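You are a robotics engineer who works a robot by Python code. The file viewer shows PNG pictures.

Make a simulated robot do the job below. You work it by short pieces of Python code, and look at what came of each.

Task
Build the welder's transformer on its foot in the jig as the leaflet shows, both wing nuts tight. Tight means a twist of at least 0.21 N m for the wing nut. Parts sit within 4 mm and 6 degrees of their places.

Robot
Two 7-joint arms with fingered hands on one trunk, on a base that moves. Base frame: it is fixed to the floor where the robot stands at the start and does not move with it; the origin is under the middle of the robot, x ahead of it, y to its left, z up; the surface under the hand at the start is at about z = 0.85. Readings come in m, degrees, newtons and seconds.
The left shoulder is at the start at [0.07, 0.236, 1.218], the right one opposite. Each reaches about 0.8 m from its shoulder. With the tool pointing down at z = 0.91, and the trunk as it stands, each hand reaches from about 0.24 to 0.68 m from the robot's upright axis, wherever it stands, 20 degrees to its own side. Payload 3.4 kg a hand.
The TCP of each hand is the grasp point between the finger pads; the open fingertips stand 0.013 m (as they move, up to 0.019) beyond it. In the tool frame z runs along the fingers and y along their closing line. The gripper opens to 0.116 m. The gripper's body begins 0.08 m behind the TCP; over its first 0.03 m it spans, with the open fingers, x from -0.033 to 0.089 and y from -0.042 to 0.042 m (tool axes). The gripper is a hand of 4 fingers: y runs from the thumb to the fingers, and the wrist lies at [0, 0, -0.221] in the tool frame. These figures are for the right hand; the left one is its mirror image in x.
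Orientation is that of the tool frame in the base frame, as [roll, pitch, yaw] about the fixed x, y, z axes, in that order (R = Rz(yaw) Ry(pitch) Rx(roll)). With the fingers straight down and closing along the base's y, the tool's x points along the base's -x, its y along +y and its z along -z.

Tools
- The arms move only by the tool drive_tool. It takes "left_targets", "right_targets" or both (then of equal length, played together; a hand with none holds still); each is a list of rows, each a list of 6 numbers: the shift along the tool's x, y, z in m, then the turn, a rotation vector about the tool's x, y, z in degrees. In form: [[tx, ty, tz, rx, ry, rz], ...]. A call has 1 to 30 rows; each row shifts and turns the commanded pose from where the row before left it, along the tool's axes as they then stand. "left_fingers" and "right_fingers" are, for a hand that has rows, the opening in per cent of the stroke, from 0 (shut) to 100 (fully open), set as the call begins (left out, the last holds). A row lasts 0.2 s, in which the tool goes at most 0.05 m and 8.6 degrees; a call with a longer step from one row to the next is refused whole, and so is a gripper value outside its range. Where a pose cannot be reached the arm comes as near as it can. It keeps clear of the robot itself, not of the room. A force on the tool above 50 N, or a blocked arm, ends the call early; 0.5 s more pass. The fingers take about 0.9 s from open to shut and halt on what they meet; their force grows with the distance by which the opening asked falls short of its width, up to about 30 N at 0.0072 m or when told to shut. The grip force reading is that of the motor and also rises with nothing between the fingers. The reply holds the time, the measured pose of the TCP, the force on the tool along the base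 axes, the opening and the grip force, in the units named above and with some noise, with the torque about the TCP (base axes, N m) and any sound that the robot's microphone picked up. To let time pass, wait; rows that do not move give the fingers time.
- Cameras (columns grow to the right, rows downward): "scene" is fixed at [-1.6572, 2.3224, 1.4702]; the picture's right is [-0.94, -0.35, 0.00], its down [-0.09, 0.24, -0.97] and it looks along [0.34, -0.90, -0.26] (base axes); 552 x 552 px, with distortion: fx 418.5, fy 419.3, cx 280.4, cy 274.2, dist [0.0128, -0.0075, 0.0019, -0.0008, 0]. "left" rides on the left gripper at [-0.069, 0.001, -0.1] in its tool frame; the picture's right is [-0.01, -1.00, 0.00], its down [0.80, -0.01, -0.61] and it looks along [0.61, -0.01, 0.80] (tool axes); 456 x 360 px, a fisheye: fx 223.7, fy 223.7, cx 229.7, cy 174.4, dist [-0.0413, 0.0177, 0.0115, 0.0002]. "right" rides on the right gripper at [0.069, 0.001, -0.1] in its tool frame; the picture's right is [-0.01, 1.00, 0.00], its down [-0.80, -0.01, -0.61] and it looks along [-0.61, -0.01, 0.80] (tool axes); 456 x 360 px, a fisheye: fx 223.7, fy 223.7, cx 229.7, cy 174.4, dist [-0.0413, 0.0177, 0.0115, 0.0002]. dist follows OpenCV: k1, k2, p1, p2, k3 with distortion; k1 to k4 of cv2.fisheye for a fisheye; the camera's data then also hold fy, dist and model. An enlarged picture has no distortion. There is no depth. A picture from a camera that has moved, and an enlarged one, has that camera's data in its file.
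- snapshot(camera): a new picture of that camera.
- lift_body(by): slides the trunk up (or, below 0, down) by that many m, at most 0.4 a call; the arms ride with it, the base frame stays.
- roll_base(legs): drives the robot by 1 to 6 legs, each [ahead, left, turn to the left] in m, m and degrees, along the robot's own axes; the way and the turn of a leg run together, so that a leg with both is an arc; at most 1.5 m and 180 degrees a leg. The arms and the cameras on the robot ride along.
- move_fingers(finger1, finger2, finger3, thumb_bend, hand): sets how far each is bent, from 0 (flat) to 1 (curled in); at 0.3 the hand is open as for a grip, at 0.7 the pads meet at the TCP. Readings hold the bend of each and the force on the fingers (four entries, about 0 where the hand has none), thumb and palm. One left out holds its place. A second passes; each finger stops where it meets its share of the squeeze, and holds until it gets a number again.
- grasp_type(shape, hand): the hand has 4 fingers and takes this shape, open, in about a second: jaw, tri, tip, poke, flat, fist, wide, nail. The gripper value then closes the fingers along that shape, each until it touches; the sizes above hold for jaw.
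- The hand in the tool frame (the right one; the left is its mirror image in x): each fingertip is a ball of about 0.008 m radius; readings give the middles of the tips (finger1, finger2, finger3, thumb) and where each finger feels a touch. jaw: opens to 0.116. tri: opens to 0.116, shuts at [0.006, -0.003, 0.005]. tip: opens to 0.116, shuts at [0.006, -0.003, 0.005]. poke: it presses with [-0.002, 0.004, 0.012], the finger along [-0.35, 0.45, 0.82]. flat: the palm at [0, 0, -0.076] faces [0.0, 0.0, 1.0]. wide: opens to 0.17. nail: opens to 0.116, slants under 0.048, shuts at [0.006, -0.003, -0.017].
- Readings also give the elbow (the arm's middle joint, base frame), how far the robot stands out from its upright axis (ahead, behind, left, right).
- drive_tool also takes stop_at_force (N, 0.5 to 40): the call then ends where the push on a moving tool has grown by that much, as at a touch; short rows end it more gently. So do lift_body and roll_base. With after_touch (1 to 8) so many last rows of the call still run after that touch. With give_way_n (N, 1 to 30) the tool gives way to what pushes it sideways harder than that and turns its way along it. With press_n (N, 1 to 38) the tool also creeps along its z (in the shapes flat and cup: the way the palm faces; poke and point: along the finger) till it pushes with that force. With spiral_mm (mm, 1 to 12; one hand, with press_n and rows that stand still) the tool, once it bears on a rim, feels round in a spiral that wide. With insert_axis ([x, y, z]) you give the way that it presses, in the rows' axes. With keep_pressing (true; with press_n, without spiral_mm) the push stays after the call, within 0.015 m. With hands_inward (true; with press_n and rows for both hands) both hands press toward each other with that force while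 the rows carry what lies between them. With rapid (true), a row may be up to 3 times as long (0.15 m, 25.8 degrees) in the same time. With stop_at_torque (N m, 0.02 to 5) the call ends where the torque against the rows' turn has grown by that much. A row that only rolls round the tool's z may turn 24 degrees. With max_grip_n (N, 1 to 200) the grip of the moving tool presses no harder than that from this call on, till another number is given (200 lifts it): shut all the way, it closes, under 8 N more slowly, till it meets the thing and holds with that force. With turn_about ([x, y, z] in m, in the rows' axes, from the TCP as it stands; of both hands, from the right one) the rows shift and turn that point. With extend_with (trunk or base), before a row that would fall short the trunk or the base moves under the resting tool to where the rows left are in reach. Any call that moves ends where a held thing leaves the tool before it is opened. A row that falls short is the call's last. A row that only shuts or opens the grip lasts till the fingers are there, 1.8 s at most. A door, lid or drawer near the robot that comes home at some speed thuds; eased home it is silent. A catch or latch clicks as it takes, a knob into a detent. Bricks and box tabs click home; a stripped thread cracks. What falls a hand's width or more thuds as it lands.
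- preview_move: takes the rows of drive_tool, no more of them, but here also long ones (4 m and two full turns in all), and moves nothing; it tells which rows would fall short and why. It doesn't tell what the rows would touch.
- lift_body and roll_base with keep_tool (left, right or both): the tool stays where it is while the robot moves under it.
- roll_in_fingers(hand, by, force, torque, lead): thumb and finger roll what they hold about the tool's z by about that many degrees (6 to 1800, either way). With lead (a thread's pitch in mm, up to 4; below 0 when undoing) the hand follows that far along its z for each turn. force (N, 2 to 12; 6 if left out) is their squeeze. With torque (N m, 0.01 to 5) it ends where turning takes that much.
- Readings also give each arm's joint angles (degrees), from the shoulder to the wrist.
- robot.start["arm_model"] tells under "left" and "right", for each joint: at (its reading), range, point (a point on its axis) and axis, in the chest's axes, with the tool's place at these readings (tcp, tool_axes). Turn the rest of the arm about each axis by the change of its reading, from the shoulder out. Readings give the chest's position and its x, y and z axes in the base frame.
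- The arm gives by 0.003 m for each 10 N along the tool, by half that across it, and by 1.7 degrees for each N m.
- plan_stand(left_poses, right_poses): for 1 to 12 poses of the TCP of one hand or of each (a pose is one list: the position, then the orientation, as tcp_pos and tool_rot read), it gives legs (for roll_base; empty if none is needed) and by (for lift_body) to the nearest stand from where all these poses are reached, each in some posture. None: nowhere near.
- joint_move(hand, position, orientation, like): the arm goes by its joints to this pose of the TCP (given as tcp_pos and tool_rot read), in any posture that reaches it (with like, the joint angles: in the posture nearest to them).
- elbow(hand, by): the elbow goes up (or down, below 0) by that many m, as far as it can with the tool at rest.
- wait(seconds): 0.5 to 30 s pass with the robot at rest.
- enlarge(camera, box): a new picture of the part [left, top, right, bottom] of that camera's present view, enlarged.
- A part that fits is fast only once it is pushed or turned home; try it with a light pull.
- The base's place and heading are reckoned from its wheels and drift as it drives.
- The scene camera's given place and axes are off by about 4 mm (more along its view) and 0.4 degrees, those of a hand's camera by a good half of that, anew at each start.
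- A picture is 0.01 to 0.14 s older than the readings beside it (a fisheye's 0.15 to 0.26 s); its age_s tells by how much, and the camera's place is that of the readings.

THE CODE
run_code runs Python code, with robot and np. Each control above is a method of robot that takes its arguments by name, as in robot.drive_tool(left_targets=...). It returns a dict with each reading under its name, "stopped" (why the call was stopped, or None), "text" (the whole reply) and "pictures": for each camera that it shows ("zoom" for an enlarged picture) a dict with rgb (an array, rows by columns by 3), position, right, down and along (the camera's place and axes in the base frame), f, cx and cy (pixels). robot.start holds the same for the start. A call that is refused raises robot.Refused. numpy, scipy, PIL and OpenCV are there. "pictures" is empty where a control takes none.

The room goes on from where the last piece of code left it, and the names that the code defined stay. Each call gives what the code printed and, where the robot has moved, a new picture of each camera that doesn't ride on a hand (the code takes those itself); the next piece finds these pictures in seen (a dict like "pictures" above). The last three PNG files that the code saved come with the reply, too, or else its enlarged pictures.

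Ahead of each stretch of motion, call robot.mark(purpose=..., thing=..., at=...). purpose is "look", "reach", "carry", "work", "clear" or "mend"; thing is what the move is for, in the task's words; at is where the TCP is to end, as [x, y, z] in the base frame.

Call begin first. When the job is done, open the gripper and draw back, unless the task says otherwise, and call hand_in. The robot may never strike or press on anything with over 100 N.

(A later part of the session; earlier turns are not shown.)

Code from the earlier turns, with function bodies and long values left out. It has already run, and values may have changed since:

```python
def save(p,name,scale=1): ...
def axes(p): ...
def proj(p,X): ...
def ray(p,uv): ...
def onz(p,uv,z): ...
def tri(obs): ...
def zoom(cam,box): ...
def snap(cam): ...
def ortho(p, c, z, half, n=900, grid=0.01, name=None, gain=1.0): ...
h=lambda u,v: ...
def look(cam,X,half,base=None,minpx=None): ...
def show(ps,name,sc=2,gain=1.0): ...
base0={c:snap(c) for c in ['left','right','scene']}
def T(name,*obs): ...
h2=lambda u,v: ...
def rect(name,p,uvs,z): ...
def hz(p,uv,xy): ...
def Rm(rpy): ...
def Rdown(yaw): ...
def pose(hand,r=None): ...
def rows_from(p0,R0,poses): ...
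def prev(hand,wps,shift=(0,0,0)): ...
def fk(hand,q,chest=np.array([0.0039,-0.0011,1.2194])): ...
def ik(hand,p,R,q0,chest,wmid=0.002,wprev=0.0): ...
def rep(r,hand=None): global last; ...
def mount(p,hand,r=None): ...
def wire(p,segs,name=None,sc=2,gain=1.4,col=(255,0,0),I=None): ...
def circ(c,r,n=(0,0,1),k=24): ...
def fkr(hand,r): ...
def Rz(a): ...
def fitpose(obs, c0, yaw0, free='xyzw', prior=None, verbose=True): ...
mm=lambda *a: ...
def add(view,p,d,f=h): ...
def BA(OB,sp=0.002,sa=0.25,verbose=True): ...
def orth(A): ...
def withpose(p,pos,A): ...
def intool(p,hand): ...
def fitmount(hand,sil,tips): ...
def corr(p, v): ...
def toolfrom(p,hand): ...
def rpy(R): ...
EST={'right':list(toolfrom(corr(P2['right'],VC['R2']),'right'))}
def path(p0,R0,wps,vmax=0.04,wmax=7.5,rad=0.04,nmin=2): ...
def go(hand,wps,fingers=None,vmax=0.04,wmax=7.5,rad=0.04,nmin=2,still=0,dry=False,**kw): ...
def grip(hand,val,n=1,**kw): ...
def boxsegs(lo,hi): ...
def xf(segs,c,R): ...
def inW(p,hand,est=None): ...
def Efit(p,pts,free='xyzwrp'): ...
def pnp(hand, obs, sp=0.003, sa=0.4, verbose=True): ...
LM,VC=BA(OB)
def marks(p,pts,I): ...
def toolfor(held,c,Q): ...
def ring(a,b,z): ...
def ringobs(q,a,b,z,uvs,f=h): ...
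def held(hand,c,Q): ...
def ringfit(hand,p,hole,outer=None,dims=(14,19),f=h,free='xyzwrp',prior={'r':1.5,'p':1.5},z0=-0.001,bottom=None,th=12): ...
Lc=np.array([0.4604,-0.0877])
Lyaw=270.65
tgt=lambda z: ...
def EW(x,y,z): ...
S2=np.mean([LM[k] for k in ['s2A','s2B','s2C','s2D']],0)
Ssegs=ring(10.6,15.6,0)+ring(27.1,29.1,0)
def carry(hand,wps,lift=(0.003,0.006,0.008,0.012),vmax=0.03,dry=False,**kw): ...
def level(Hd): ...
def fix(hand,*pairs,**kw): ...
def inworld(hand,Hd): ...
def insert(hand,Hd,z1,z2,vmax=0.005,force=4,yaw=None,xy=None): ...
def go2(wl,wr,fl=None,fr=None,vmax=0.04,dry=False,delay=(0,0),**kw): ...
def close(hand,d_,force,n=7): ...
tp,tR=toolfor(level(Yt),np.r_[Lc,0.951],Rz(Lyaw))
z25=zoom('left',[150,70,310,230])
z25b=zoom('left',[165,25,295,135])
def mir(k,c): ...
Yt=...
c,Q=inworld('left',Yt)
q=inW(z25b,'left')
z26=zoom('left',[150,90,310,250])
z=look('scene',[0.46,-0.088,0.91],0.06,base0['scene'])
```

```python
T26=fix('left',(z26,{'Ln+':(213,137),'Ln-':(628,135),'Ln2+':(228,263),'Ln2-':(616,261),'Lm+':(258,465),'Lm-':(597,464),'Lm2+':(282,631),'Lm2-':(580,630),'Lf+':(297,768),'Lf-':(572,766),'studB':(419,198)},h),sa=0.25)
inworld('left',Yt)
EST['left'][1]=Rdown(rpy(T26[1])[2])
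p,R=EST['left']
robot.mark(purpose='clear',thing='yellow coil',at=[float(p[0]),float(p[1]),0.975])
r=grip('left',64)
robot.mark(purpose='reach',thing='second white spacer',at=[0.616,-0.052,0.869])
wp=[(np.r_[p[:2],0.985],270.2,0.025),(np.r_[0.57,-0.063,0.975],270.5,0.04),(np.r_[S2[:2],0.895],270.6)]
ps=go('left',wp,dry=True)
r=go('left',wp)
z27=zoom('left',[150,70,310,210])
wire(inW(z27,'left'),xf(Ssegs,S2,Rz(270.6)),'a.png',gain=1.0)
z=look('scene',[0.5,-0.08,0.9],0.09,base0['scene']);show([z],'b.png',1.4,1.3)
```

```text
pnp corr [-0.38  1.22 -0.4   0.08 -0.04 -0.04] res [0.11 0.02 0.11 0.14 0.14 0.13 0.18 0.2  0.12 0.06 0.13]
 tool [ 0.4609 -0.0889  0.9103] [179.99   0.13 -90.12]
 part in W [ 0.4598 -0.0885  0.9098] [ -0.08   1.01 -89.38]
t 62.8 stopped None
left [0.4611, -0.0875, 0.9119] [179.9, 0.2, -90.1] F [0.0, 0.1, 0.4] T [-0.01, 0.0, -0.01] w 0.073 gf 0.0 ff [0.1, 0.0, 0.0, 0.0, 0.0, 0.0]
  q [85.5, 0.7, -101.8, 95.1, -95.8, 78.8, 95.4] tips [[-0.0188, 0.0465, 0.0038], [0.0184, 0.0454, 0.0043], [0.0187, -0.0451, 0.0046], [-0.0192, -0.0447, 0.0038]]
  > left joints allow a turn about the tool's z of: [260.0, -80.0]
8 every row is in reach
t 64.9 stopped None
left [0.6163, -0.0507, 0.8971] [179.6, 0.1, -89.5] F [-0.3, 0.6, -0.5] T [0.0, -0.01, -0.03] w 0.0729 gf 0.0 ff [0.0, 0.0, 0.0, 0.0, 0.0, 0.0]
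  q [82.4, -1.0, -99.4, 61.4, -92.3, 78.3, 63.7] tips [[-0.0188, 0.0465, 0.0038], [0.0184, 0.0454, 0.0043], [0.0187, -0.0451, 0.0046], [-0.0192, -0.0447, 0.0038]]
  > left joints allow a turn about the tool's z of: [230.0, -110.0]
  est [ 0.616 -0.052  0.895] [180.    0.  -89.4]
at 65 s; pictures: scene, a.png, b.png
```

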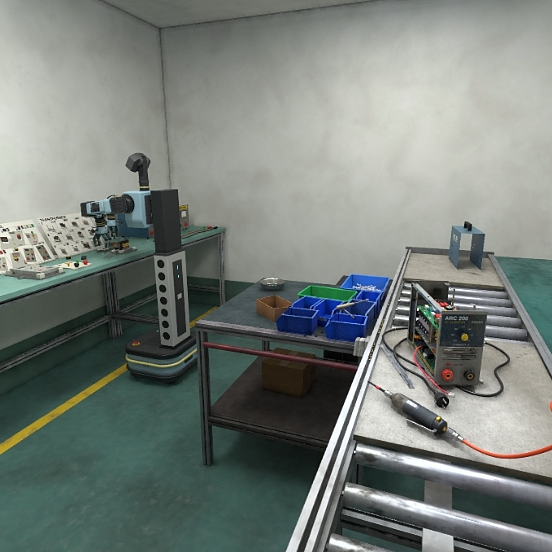

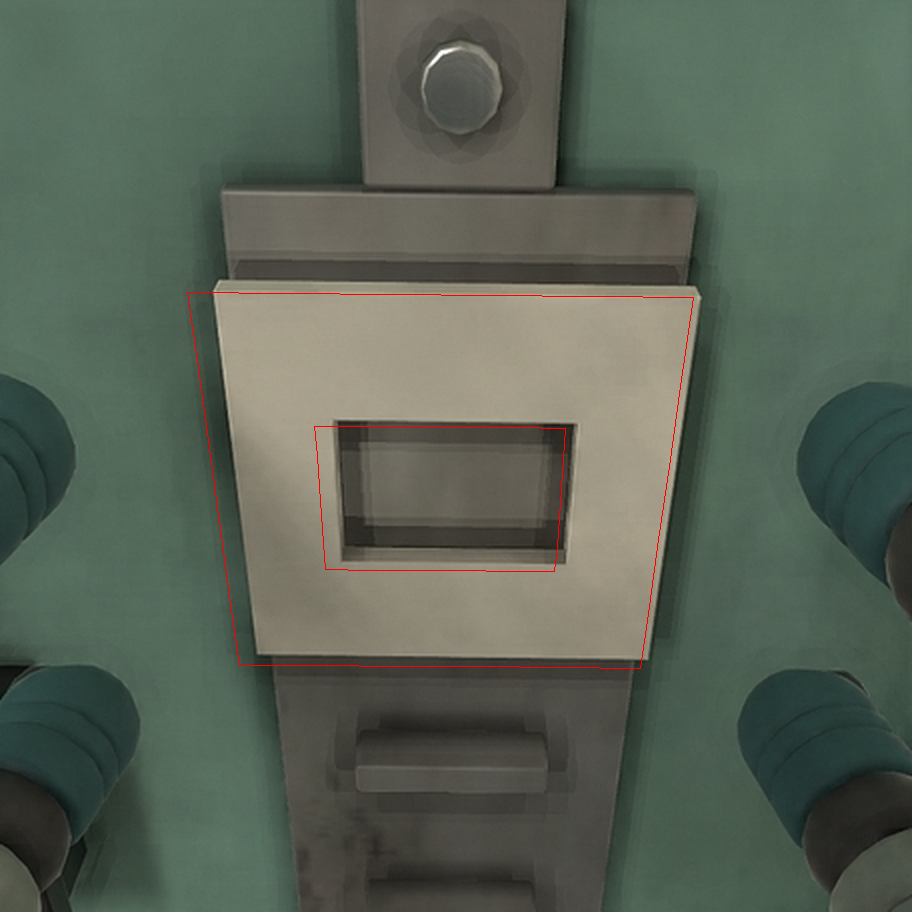

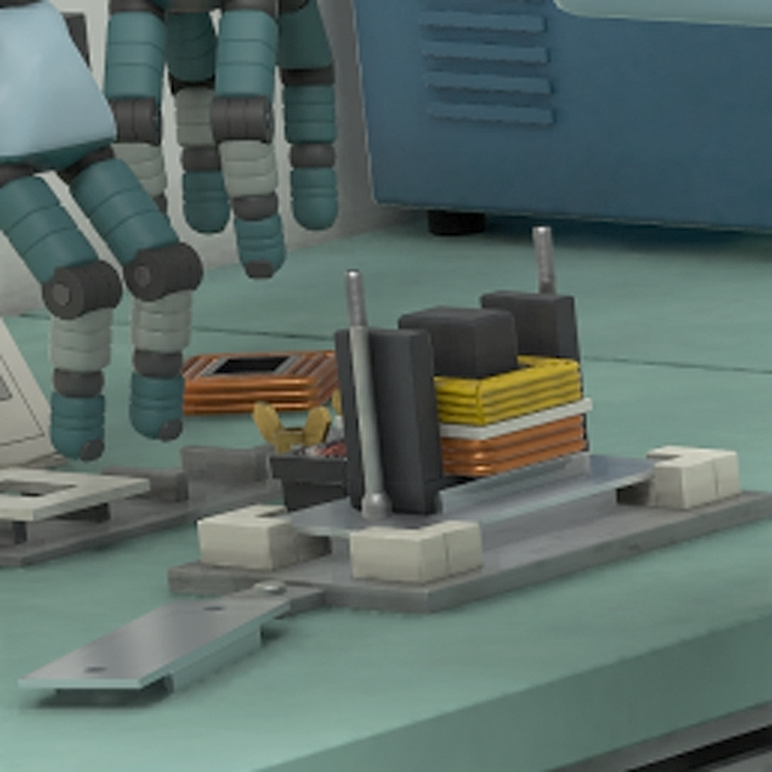

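```python
St=ringfit('left',z27,[(333,419),(578,422),(567,564),(342,562)],[(213,292),(702,298),(649,659),(257,655)],dims=(27.1,29.1),z0=0.03,prior={'r':.3,'p':.3})
c,Q=inworld('left',St)
r=go('left',[(np.r_[c[:2],c[2]+0.0027],rpy(Q)[2])],vmax=0.012)
z28=zoom('left',[140,95,320,215]); show([z28],'a.png',2,1.0)
```

```text
pose [ 0.618  -0.0532  0.8625] yaw 90.50 tilt -0.09 0.07 res mm [0.26 0.18 0.13 0.08 0.13 0.18 0.04 0.01]
 in tool [ 0.0012 -0.0019  0.0325] [0.09 0.07 0.1 ]
 part in W [ 0.618  -0.0532  0.8625] [  0.09  -0.07 -89.5 ]
t 66.7 stopped None
left [0.6179, -0.0528, 0.8659] [179.9, 0.2, -89.6] F [0.1, 1.0, 0.2] T [-0.02, -0.04, 0.0] w 0.0729 gf 0.0 ff [0.1, 0.0, 0.0, 0.0, 0.0, 0.0]
  q [79.2, -2.9, -101.0, 57.2, -93.8, 75.4, 62.2] tips [[-0.0188, 0.0465, 0.0038], [0.0184, 0.0454, 0.0043], [0.0187, -0.0451, 0.0046], [-0.0192, -0.0447, 0.0038]]
  > left joints allow a turn about the tool's z of: [230.0, -110.0]
  est [ 0.618  -0.0532  0.8652] [180.    0.  -89.5]
at 67 s; pictures: scene, a.png
```

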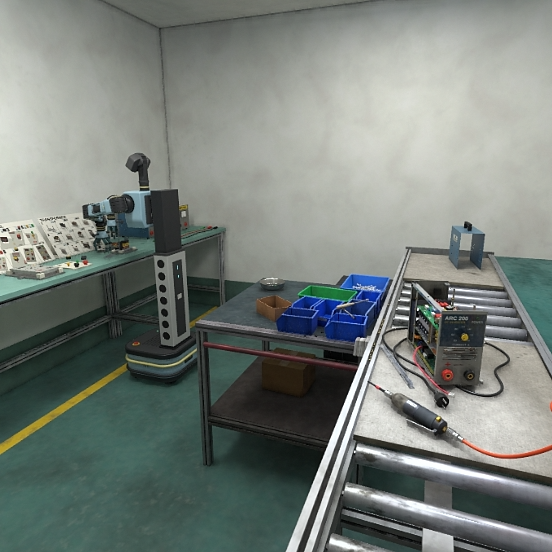

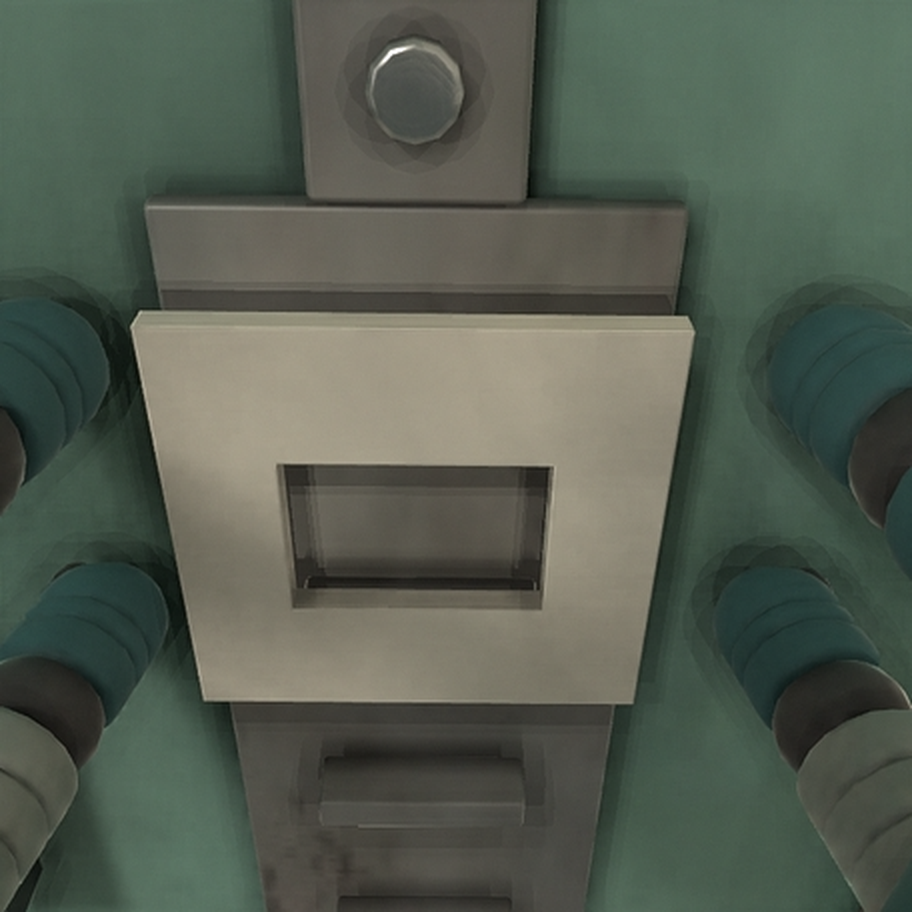

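```python
St=ringfit('left',z28,[(277,463),(554,466),(541,610),(293,608)],[(131,327),(695,332),(634,704),(204,701)],dims=(27.1,29.1),z0=0.003,prior={'r':.3,'p':.3})
```

```text
pose [ 0.6152 -0.0535  0.8667] yaw 90.42 tilt 0.01 0.20 res mm [0.13 0.09 0.09 0.04 0.1  0.04 0.07 0.06]
 in tool [ 0.0003  0.0028 -0.0015] [-0.01  0.2   0.08]
at 67 s; pictures: none, as the robot has not moved
```

```python
R=EST['left'][1]; EST['left'][0]=S2-R@St[0]
p,R=EST['left']; d_=np.array([0.0002,0.0024,-0.0042])
r=rep(robot.drive_tool(left_targets=[list(d_)+[0,0,0],[0]*6]),'left'); EST['left'][0]=p+R@d_
r=close('left',[0,0,0],7,n=6)
z29=zoom('left',[140,95,320,215]); show([z29],'a.png',2,1.0)
```

```text
t 67.3 stopped None
left [0.6154, -0.052, 0.8701] [-180.0, 0.1, -89.5] F [-0.2, -0.2, 0.3] T [0.01, 0.03, -0.04] w 0.0729 gf 0.0 ff [0.0, 0.0, 0.0, 0.1, 0.0, 0.1]
  q [79.7, -2.2, -100.9, 59.0, -93.8, 75.7, 63.2] tips [[-0.0188, 0.0465, 0.0038], [0.0184, 0.0454, 0.0043], [0.0187, -0.0451, 0.0046], [-0.0192, -0.0447, 0.0038]]
  > left joints allow a turn about the tool's z of: [230.0, -110.0]
t 69.5 stopped None
left [0.6155, -0.0525, 0.8703] [179.9, 0.2, -89.5] F [-0.4, -0.9, -0.2] T [0.01, 0.0, 0.0] w 0.0524 gf 7.3 ff [6.0, 6.3, 5.9, 0.0, 6.4, 0.0]
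  q [79.7, -2.3, -100.9, 58.8, -93.7, 75.8, 63.0] tips [[-0.0186, 0.0362, 0.0045], [0.019, 0.0354, 0.0042], [0.0191, -0.0344, 0.004], [-0.019, -0.0331, 0.004]]
  > left joints allow a turn about the tool's z of: [230.0, -110.0]
 touch [[-0.0192, 0.0306, 0.005], [0.0173, 0.0296, 0.0038], [0.0185, -0.029, 0.0036], [-0.018, -0.0288, 0.0044]]
at 70 s; pictures: scene, a.png
```

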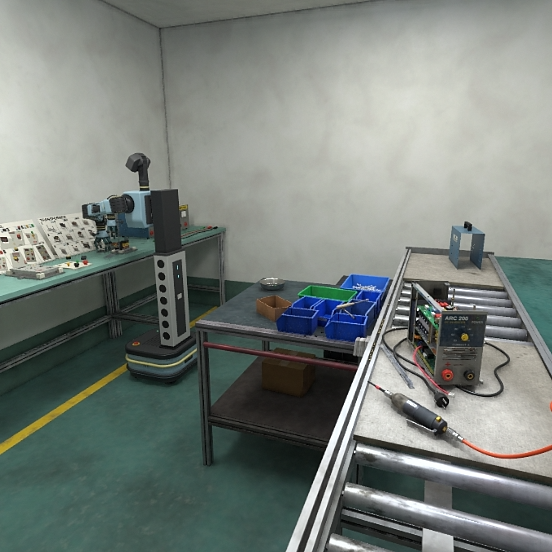

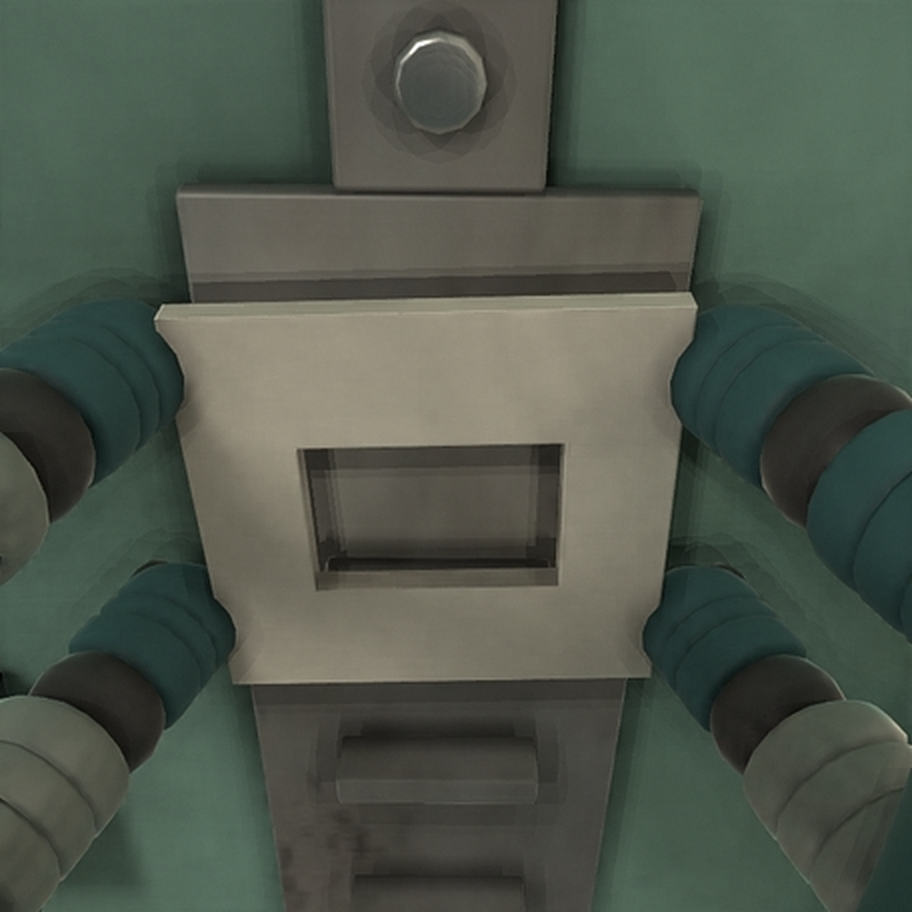

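```python
def carry(hand,wps,lift=(0.003,0.006,0.008,0.012),vmax=0.03,dry=False,still=2,**kw):
    p0,R0=EST[hand]; ps=[(p0+[0,0,z],R0) for z in np.cumsum(lift)]
    ps+=path(ps[-1][0],R0,wps,vmax)
    rows=rows_from(p0,R0,ps)+[[0.]*6]*still
    if dry: print(len(rows),robot.preview_move(**{hand+'_targets':rows})['text'].split('\n')[0]); print(np.array([p for p,R in ps])); return
    r=rep(robot.drive_tool(**{hand+'_targets':rows},**kw),hand)
    if not r['stopped']: EST[hand]=list(ps[-1])
    return r
St=ringfit('left',z29,[(297,448),(564,442),(558,586),(317,590)],[(154,319),(697,307),(650,678),(233,685)],dims=(27.1,29.1),z0=0.003,prior={'r':1,'p':1})
tp,tR=toolfor(level(St),np.r_[Lc,0.9425],Rz(Lyaw)); print(tp,rpy(tR))
p,R=EST['left']
wp=[(np.r_[0.595,-0.06,0.965],R,0.05),(np.r_[0.48,tp[1],0.969],tR,0.02),(tp,tR)]
robot.mark(purpose='carry',thing='second white spacer onto the core',at=[float(tp[0]),float(tp[1]),0.914])
r=carry('left',wp)
z30=zoom('left',[150,70,310,230])
show([z30],'a.png',2,1.3)
```

```text
pose [ 0.6156 -0.0525  0.866 ] yaw 92.43 tilt -0.06 0.81 res mm [0.09 0.15 0.07 0.07 0.06 0.09 0.11 0.07]
 in tool [0.0007 0.0008 0.0032] [ 0.08  0.81 -1.93]
[ 0.4612 -0.0871  0.9457] [-180.      0.    -91.28]
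t 72.6 stopped None
left [0.4602, -0.0862, 0.9484] [179.9, 0.2, -91.2] F [-0.2, 0.1, 0.3] T [-0.03, 0.01, -0.01] w 0.0524 gf 6.7 ff [6.0, 6.4, 5.9, 0.0, 6.3, 0.0]
  q [88.3, 2.0, -97.8, 97.4, -92.8, 82.5, 94.5] tips [[-0.0186, 0.0362, 0.0045], [0.019, 0.0354, 0.0042], [0.0191, -0.0344, 0.004], [-0.019, -0.0331, 0.004]]
  > left joints allow a turn about the tool's z of: [260.0, -80.0]
at 73 s; pictures: scene, a.png
```

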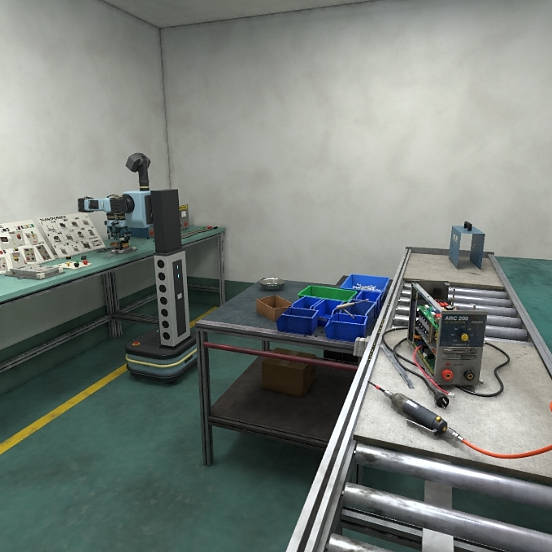

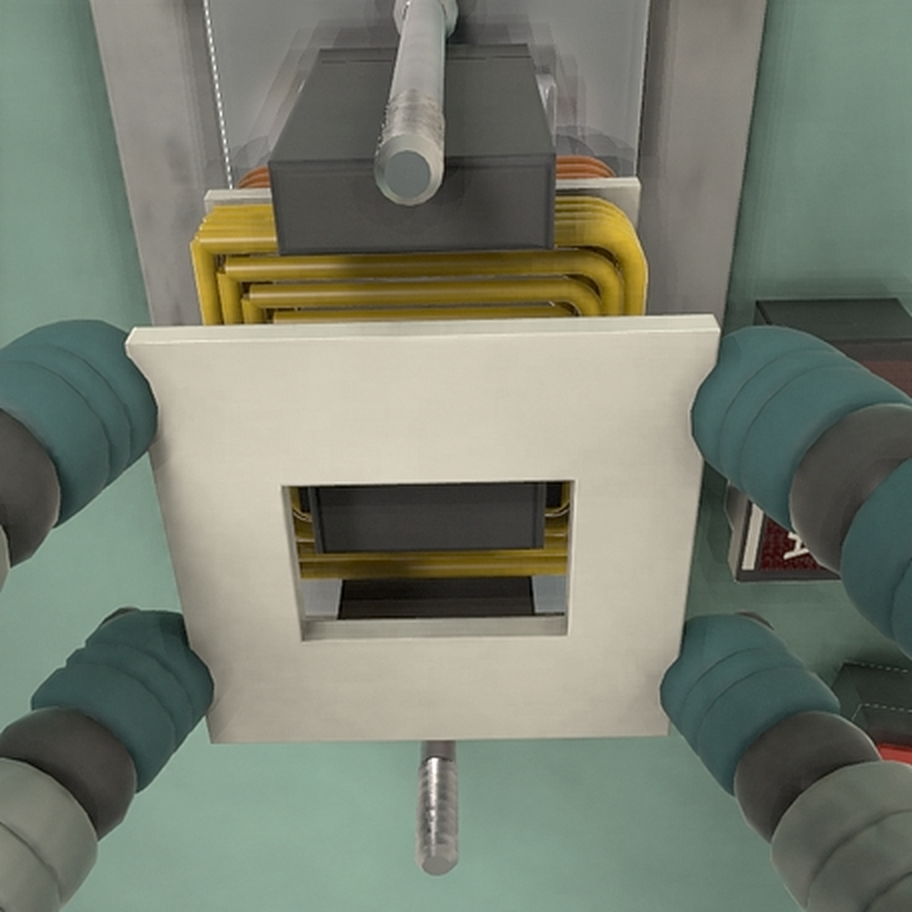

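```python
T30=fix('left',(z30,{'studB':(408,174),'Ln+':(267,162),'Ln-':(556,153),'Ln2+':(279,255),'Ln2-':(553,249),'studA':(439,864),'Lm2+':(317,553),'Lm2-':(543,549)},h),sa=0.2)
St=ringfit('left',z30,[(281,485),(576,480),(567,635),(301,641)],[(125,345),(720,331),(668,736),(211,744)],dims=(27.1,29.1),z0=0.003,prior={'r':1,'p':1})
c,Q=inworld('left',St)
if np.linalg.norm(c[:2]-Lc)<0.004:
    r=insert('left',St,0.938,0.908,force=4)
    z31=zoom('left',[150,90,310,250])
    z=look('scene',[0.46,-0.088,0.91],0.06,base0['scene'])
    show([z31],'a.png',2,1.2);show([z],'b.png',1.4,1.3)
```

```text
pnp corr [ 0.83  0.55  2.63 -0.01 -0.01 -0.03] res [0.19 0.15 0.06 0.17 0.1  0.37 0.24 0.16]
 tool [ 0.462  -0.0865  0.9483] [-179.99   -0.01  -91.31]
pose [ 0.4612 -0.0872  0.9452] yaw 90.50 tilt 0.16 0.41 res mm [0.16 0.17 0.11 0.18 0.13 0.07 0.07 0.09]
 in tool [0.0007 0.0008 0.0031] [-0.16  0.41 -1.81]
 part in W [ 0.4612 -0.0872  0.9452] [ -0.16  -0.41 -89.5 ]
 part in W [ 0.4612 -0.0872  0.9452] [ -0.16  -0.41 -89.5 ]
t 74.9 stopped stopped in row 9 (left hand): the force on the tool changed by as much as was asked; the commanded pose now lies on the row's line, as far along as the tool got
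left [0.4593, -0.0863, 0.9173] [179.8, 0.2, -91.3] F [0.0, 0.2, 1.3] T [0.02, 0.0, -0.02] w 0.0522 gf 6.6 ff [5.5, 5.9, 6.3, 0.0, 6.7, 0.0]
  q [85.6, 1.3, -100.7, 96.0, -95.6, 79.8, 94.4] tips [[-0.0194, 0.035, 0.0045], [0.0191, 0.0342, 0.004], [0.0191, -0.0344, 0.004], [-0.019, -0.0331, 0.004]]
  > left joints allow a turn about the tool's z of: [260.0, -80.0]
  > stopped in row 9 (left hand): the force on the tool changed by as much as was asked; the commanded pose now lies on the row's line, as far along as the tool got
  est [ 0.4611 -0.0866  0.9172] [-179.99   -0.01  -91.16]
 part in W [ 0.4603 -0.0873  0.9141] [ -0.16  -0.41 -89.35]
at 75 s; pictures: scene, a.png, b.png
```

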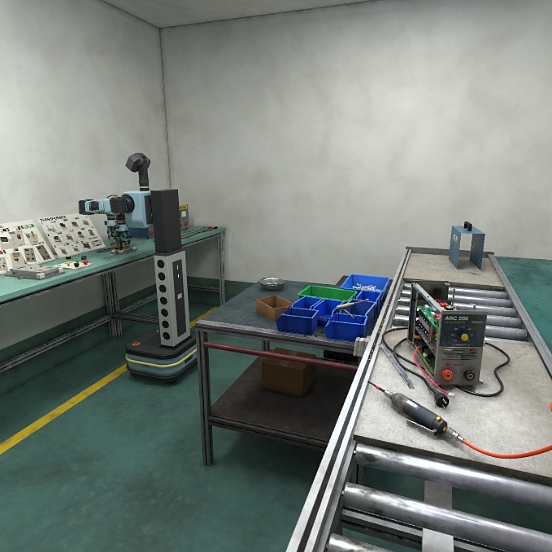

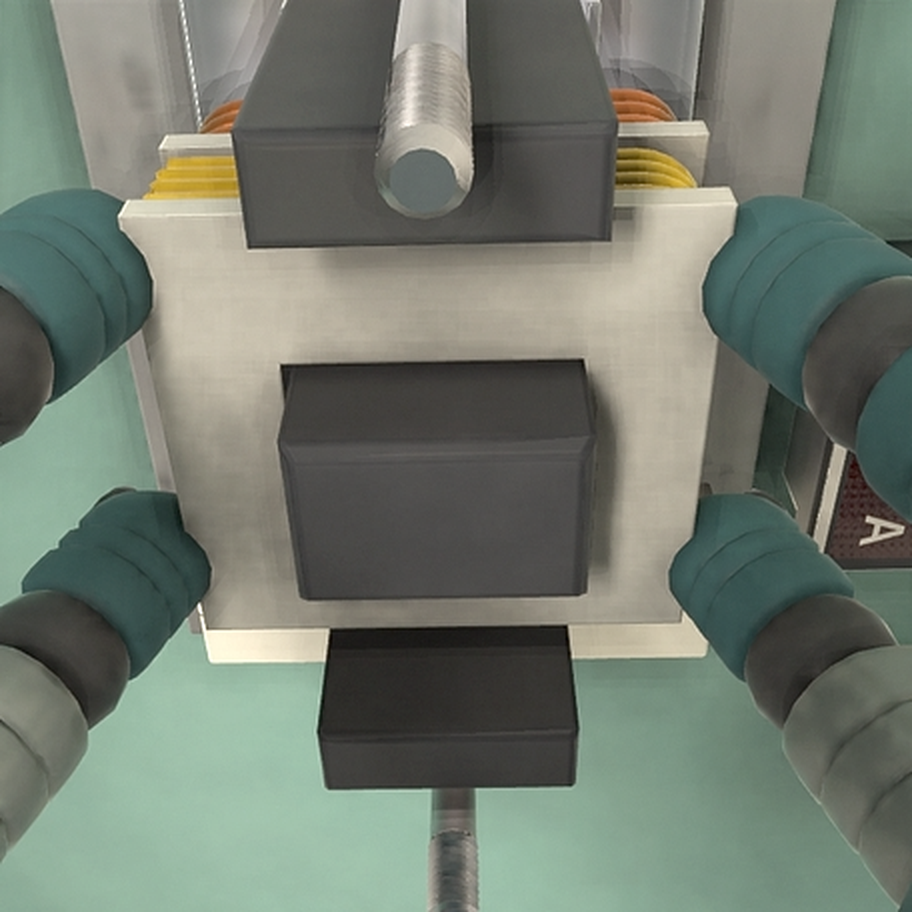

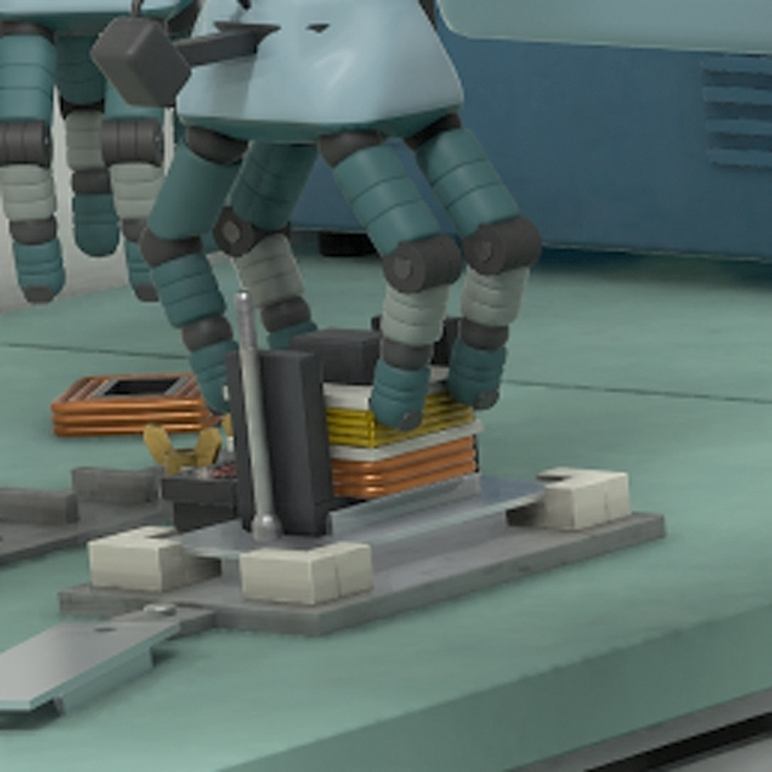

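```python
robot.mark(purpose='clear',thing='second white spacer',at=[0.461,-0.087,0.98])
r=grip('left',64)
z32=zoom('right',[175,65,285,165]); show([z32],'a.png',2,1.3)
z=look('scene',[0.46,-0.088,0.91],0.06,base0['scene']);show([z],'b.png',1.2,1.3)
```

```text
t 76.1 stopped None
left [0.4588, -0.0861, 0.9172] [179.8, 0.2, -91.3] F [-0.8, 0.6, -0.4] T [0.03, 0.02, -0.01] w 0.0731 gf 0.1 ff [0.1, 0.1, 0.1, 0.0, 0.0, 0.0]
  q [85.5, 1.3, -100.8, 96.0, -95.7, 79.7, 94.4] tips [[-0.0193, 0.0452, 0.005], [0.0197, 0.0446, 0.0039], [0.0194, -0.0454, 0.0044], [-0.0187, -0.0441, 0.0042]]
  > left joints allow a turn about the tool's z of: [260.0, -80.0]
at 76 s; pictures: scene, a.png, b.png
```

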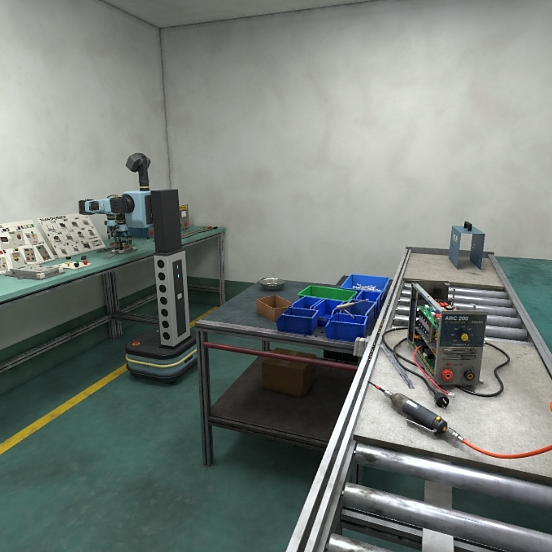

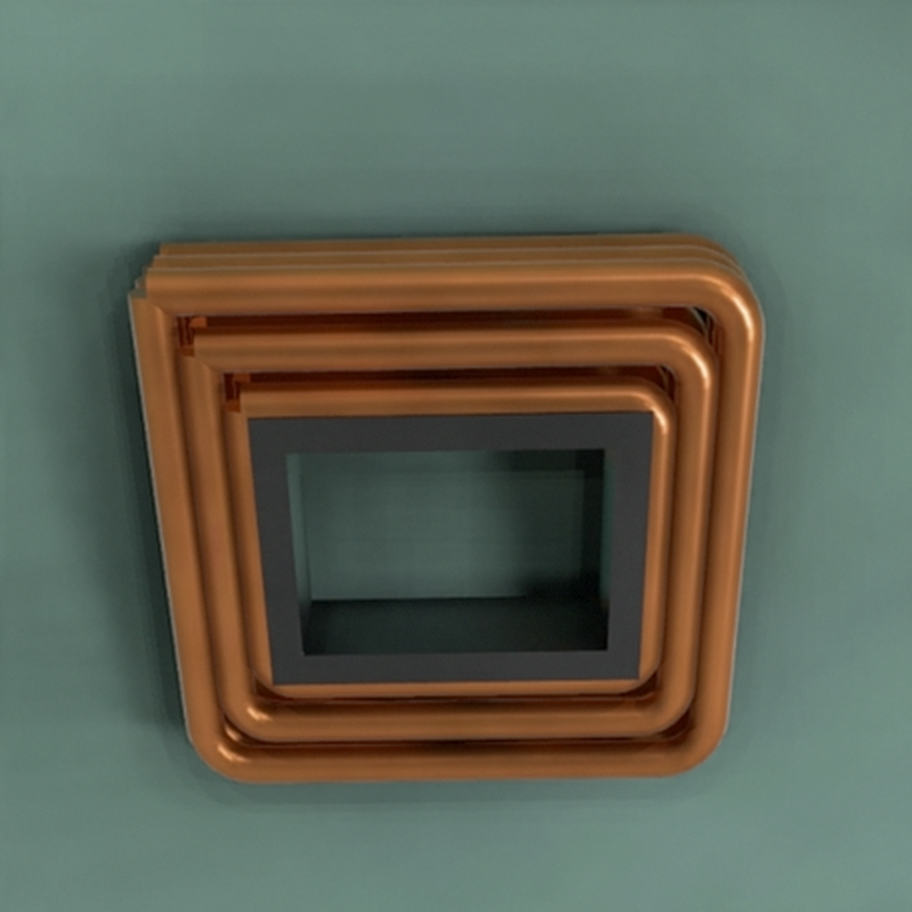

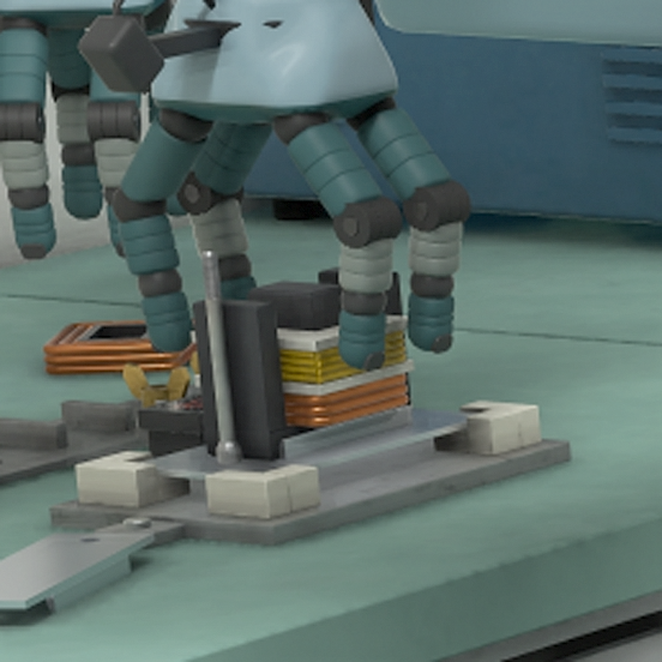

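```python
Bt=ringfit('right',z32,[(286,453),(619,448),(608,649),(302,655)],[(247,417),(654,411),(638,679),(272,685)],z0=0.054,prior={'r':.2,'p':.2})
c,Q=inworld('right',Bt)
gB=np.r_[c[:2],c[2]+0.0015]
cI=np.array([0.5618,0.1904]); yawI=312.8
p,R=EST['left']
wl=[(np.r_[p[:2],0.988],269,0.025),(np.r_[0.535,0.12,0.975],302,0.06),(np.r_[cI,0.90],yawI)]
wr={'ps':path(*EST['right'],[(gB,rpy(Q)[2])],0.014)}
robot.mark(purpose='reach',thing='second copper coil (right hand) and I bar (left hand)',at=[float(v) for v in gB])
go2(wl,wr,dry=True,delay=(0,4))
r=go2(wl,wr,delay=(0,4))
z33=zoom('right',[140,95,320,215]); show([z33],'a.png',2,1.3)
```

```text
pose [ 0.7197 -0.2787  0.8625] yaw -149.66 tilt 0.04 -0.02 res mm [0.06 0.22 0.12 0.05 0.04 0.09 0.11 0.03]
 in tool [0.0014 0.0009 0.0525] [ 0.04  0.02 -0.54]
 part in W [ 0.7197 -0.2787  0.8625] [   0.04   -0.02 -149.66]
12 every row is in reach
left fingertips at the last pose, as now bent (base frame): [[0.514, 0.173, 0.896], [0.54, 0.145, 0.897], [0.606, 0.207, 0.897], [0.58, 0.234, 0.897]]
right fingertips at the last pose, as now bent (base frame): [[0.681, -0.249, 0.86], [0.714, -0.23, 0.861], [0.76, -0.308, 0.861], [0.727, -0.327, 0.861]]
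[[ 0.4611 -0.0866  0.9371]
 [ 0.4616 -0.0853  0.9731]
 [ 0.47   -0.0619  0.9864]
 [ 0.4821 -0.0279  0.9843]
 [ 0.4942  0.006   0.9822]
 [ 0.5064  0.04    0.98  ]
 [ 0.5185  0.0739  0.9776]
 [ 0.5301  0.1058  0.97  ]
 [ 0.5412  0.1362  0.9541]
 [ 0.5509  0.1617  0.9306]
 [ 0.5582  0.1808  0.9102]
 [ 0.5618  0.1904  0.9   ]]
[[ 0.7212 -0.2788  0.9075]
 [ 0.7207 -0.2788  0.8939]
 [ 0.7203 -0.2787  0.8803]
 [ 0.7199 -0.2787  0.8694]
 [ 0.7197 -0.2787  0.864 ]]
t 79.8 stopped None
left [0.5618, 0.1884, 0.9016] [179.9, 0.1, -47.3] F [0.0, 1.0, -0.3] T [-0.01, 0.02, 0.03] w 0.0731 gf 0.1 ff [0.0, 0.0, 0.1, 0.0, 0.0, 0.0]
  q [84.5, 49.6, -101.5, 107.1, -98.3, 76.1, 101.7] tips [[-0.0193, 0.0452, 0.005], [0.0197, 0.0446, 0.0039], [0.0194, -0.0454, 0.0044], [-0.0187, -0.0441, 0.0042]]
right [0.7207, -0.2785, 0.8649] [179.9, 0.0, -149.5] F [-0.1, 0.1, -0.7] T [-0.01, 0.01, -0.01] w 0.0734 gf 0.0 ff [0.0, 0.0, 0.0, 0.1, 0.0, 0.1]
  q [73.5, 28.9, -85.0, 46.9, -98.6, 77.7, 77.7] tips [[0.0187, 0.0452, 0.0051], [-0.0193, 0.0457, 0.0044], [-0.0195, -0.045, 0.0037], [0.0185, -0.0454, 0.0036]]
  > left joints allow a turn about the tool's z of: [270.0, -70.0]
  > right joints allow a turn about the tool's z of: [90.0, -250.0]
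at 80 s; pictures: scene, a.png
```

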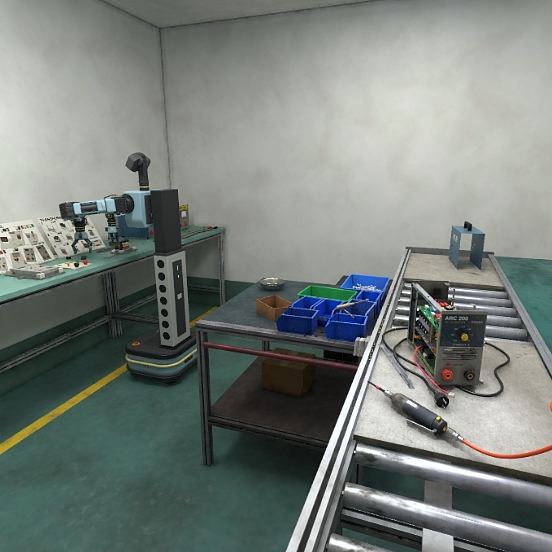

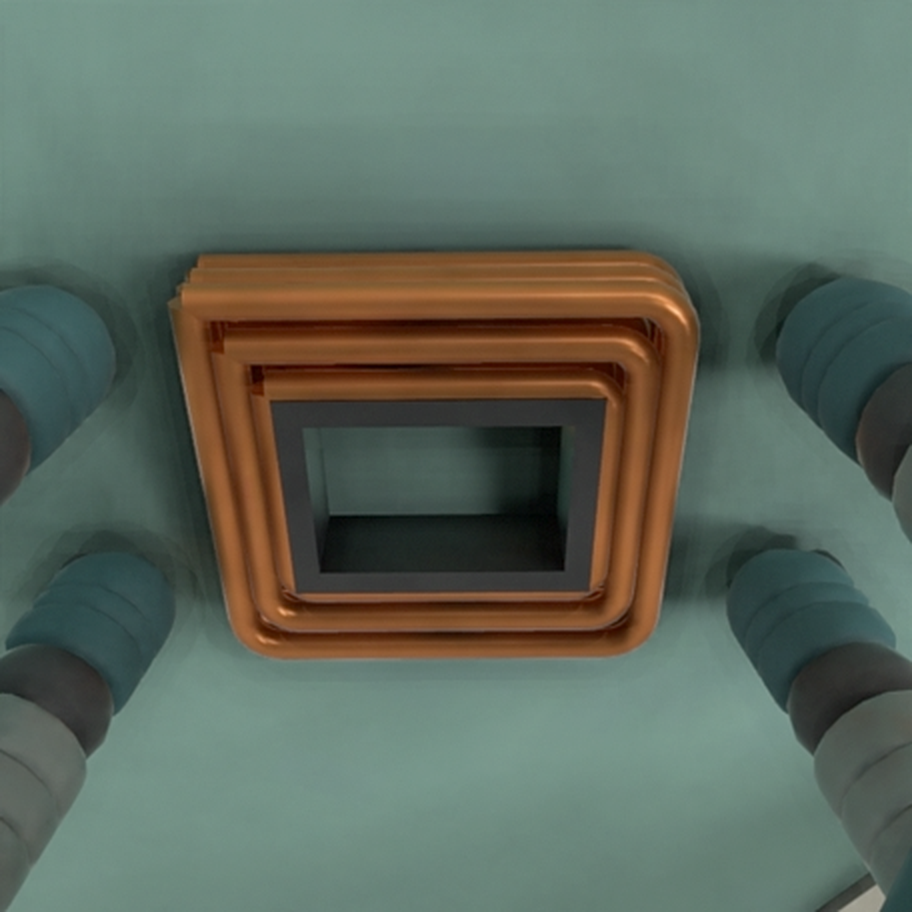

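```python
Bt=ringfit('right',z33,[(303,428),(577,425),(565,570),(319,573)],[(271,402),(606,399),(590,590),(296,592)],z0=0.001,prior={'r':.2,'p':.2})
r=close('right',[0,0,float(np.clip(Bt[0][2]-0.0013,0,0.002))],10,n=7)
z34=zoom('right',[140,95,320,215]); show([z34],'a.png',2,1.3)
```

```text
pose [ 0.7199 -0.2796  0.8619] yaw -149.47 tilt 0.03 -0.07 res mm [0.08 0.2  0.05 0.17 0.1  0.16 0.11 0.15]
 in tool [ 0.0003 -0.0008  0.0021] [ 0.03  0.07 -0.19]
t 82.2 stopped None
right [0.7215, -0.278, 0.864] [179.8, 0.0, -149.5] F [0.2, -0.3, -0.8] T [0.02, 0.05, -0.01] w 0.0525 gf 10.0 ff [9.0, 9.1, 8.8, 0.1, 9.5, 0.0]
  q [73.4, 28.9, -85.0, 46.8, -98.5, 77.6, 77.6] tips [[0.0191, 0.0354, 0.0055], [-0.0184, 0.0347, 0.0051], [-0.0191, -0.0342, 0.0041], [0.0184, -0.034, 0.0038]]
  > right joints allow a turn about the tool's z of: [90.0, -250.0]
 touch [[0.0182, 0.0294, 0.0055], [-0.0195, 0.0284, 0.0053], [-0.0195, -0.0292, 0.0046], [0.0193, -0.0295, 0.0036]]
at 82 s; pictures: scene, a.png
```

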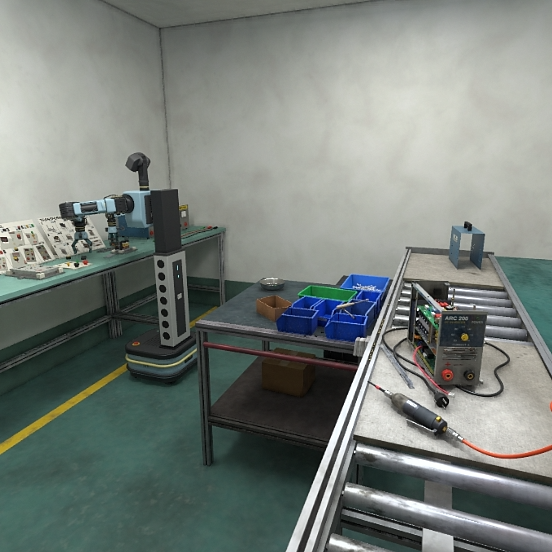

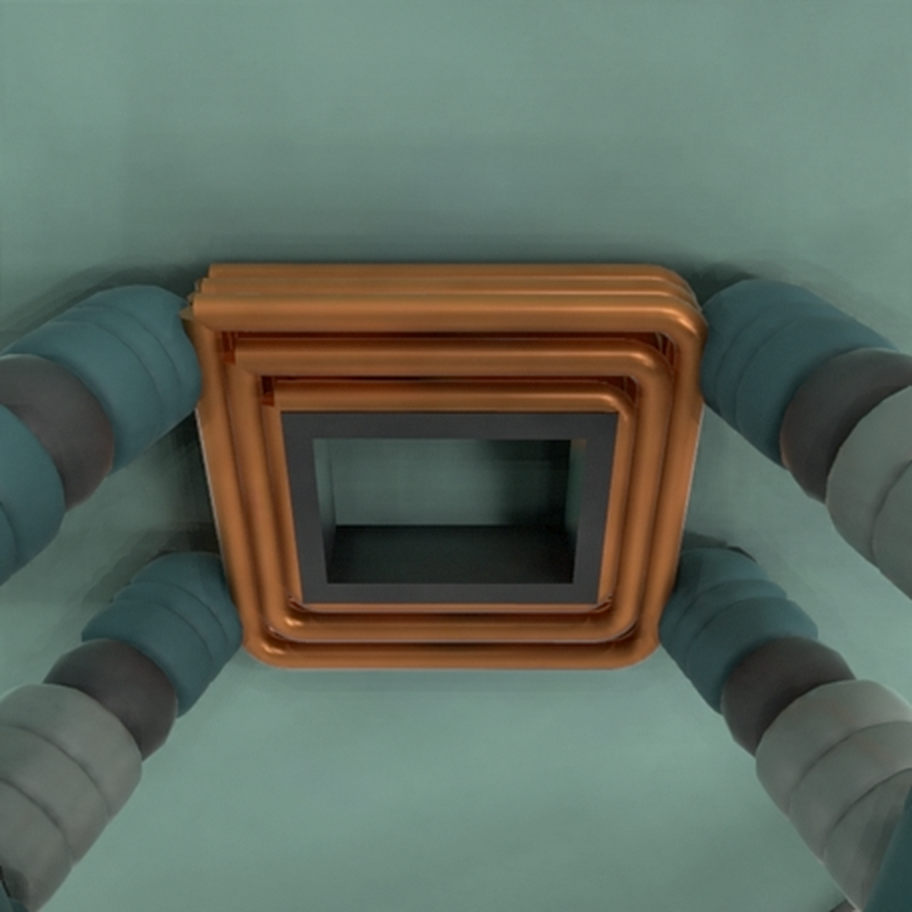

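```python
Bt=ringfit('right',z34,[(313,438),(587,439),(573,584),(327,583)],[(281,411),(617,412),(598,603),(303,603)],z0=0.001,prior={'r':1,'p':1})
tp,tR=toolfor(level(Bt),np.r_[Lc,0.951],Rz(Lyaw)); print(tp,rpy(tR))
wp=[(np.r_[0.68,-0.26,0.975],218,0.05),(np.r_[0.468,-0.094,0.985],tR,0.02),(tp,tR)]
carry('right',wp,dry=True,vmax=0.035)
robot.mark(purpose='carry',thing='second copper coil onto the core',at=[float(tp[0]),float(tp[1]),0.925])
r=carry('right',wp,vmax=0.035)
z35=zoom('right',[150,70,310,230])
show([z35],'a.png',2,1.5)
```

```text
pose [ 0.7201 -0.2782  0.8623] yaw -149.99 tilt -0.30 0.21 res mm [0.03 0.14 0.1  0.07 0.09 0.18 0.14 0.03]
 in tool [-0.0006  0.0003  0.0009] [-0.3  -0.21  0.33]
[ 0.4607 -0.0883  0.9519] [180.     0.   -89.02]
19 every row is in reach
[[ 0.7197 -0.2787  0.8662]
 [ 0.7197 -0.2787  0.8722]
 [ 0.7197 -0.2787  0.8802]
 [ 0.7197 -0.2787  0.8922]
 [ 0.7118 -0.275   0.9088]
 [ 0.6971 -0.268   0.9389]
 [ 0.6771 -0.256   0.9635]
 [ 0.6568 -0.2415  0.9741]
 [ 0.6325 -0.2228  0.9772]
 [ 0.6056 -0.2017  0.9785]
 [ 0.5787 -0.1806  0.9798]
 [ 0.5517 -0.1596  0.9811]
 [ 0.5248 -0.1385  0.9823]
 [ 0.4979 -0.1174  0.9836]
 [ 0.4766 -0.1007  0.9835]
 [ 0.4636 -0.0906  0.965 ]
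 [ 0.4607 -0.0883  0.9519]]
t 86.1 stopped None
right [0.4604, -0.0876, 0.9525] [-179.7, 0.0, -88.9] F [-0.1, 0.6, -1.9] T [-0.01, -0.01, -0.02] w 0.0525 gf 9.6 ff [9.2, 9.2, 8.6, 0.0, 9.5, 0.0]
  q [77.1, 39.9, -88.2, 126.3, -102.2, 90.5, 85.1] tips [[0.0191, 0.0354, 0.0055], [-0.0184, 0.0347, 0.0051], [-0.0191, -0.0342, 0.0041], [0.0184, -0.034, 0.0038]]
  > right joints allow a turn about the tool's z of: [90.0, -250.0]
at 86 s; pictures: scene, a.png
```

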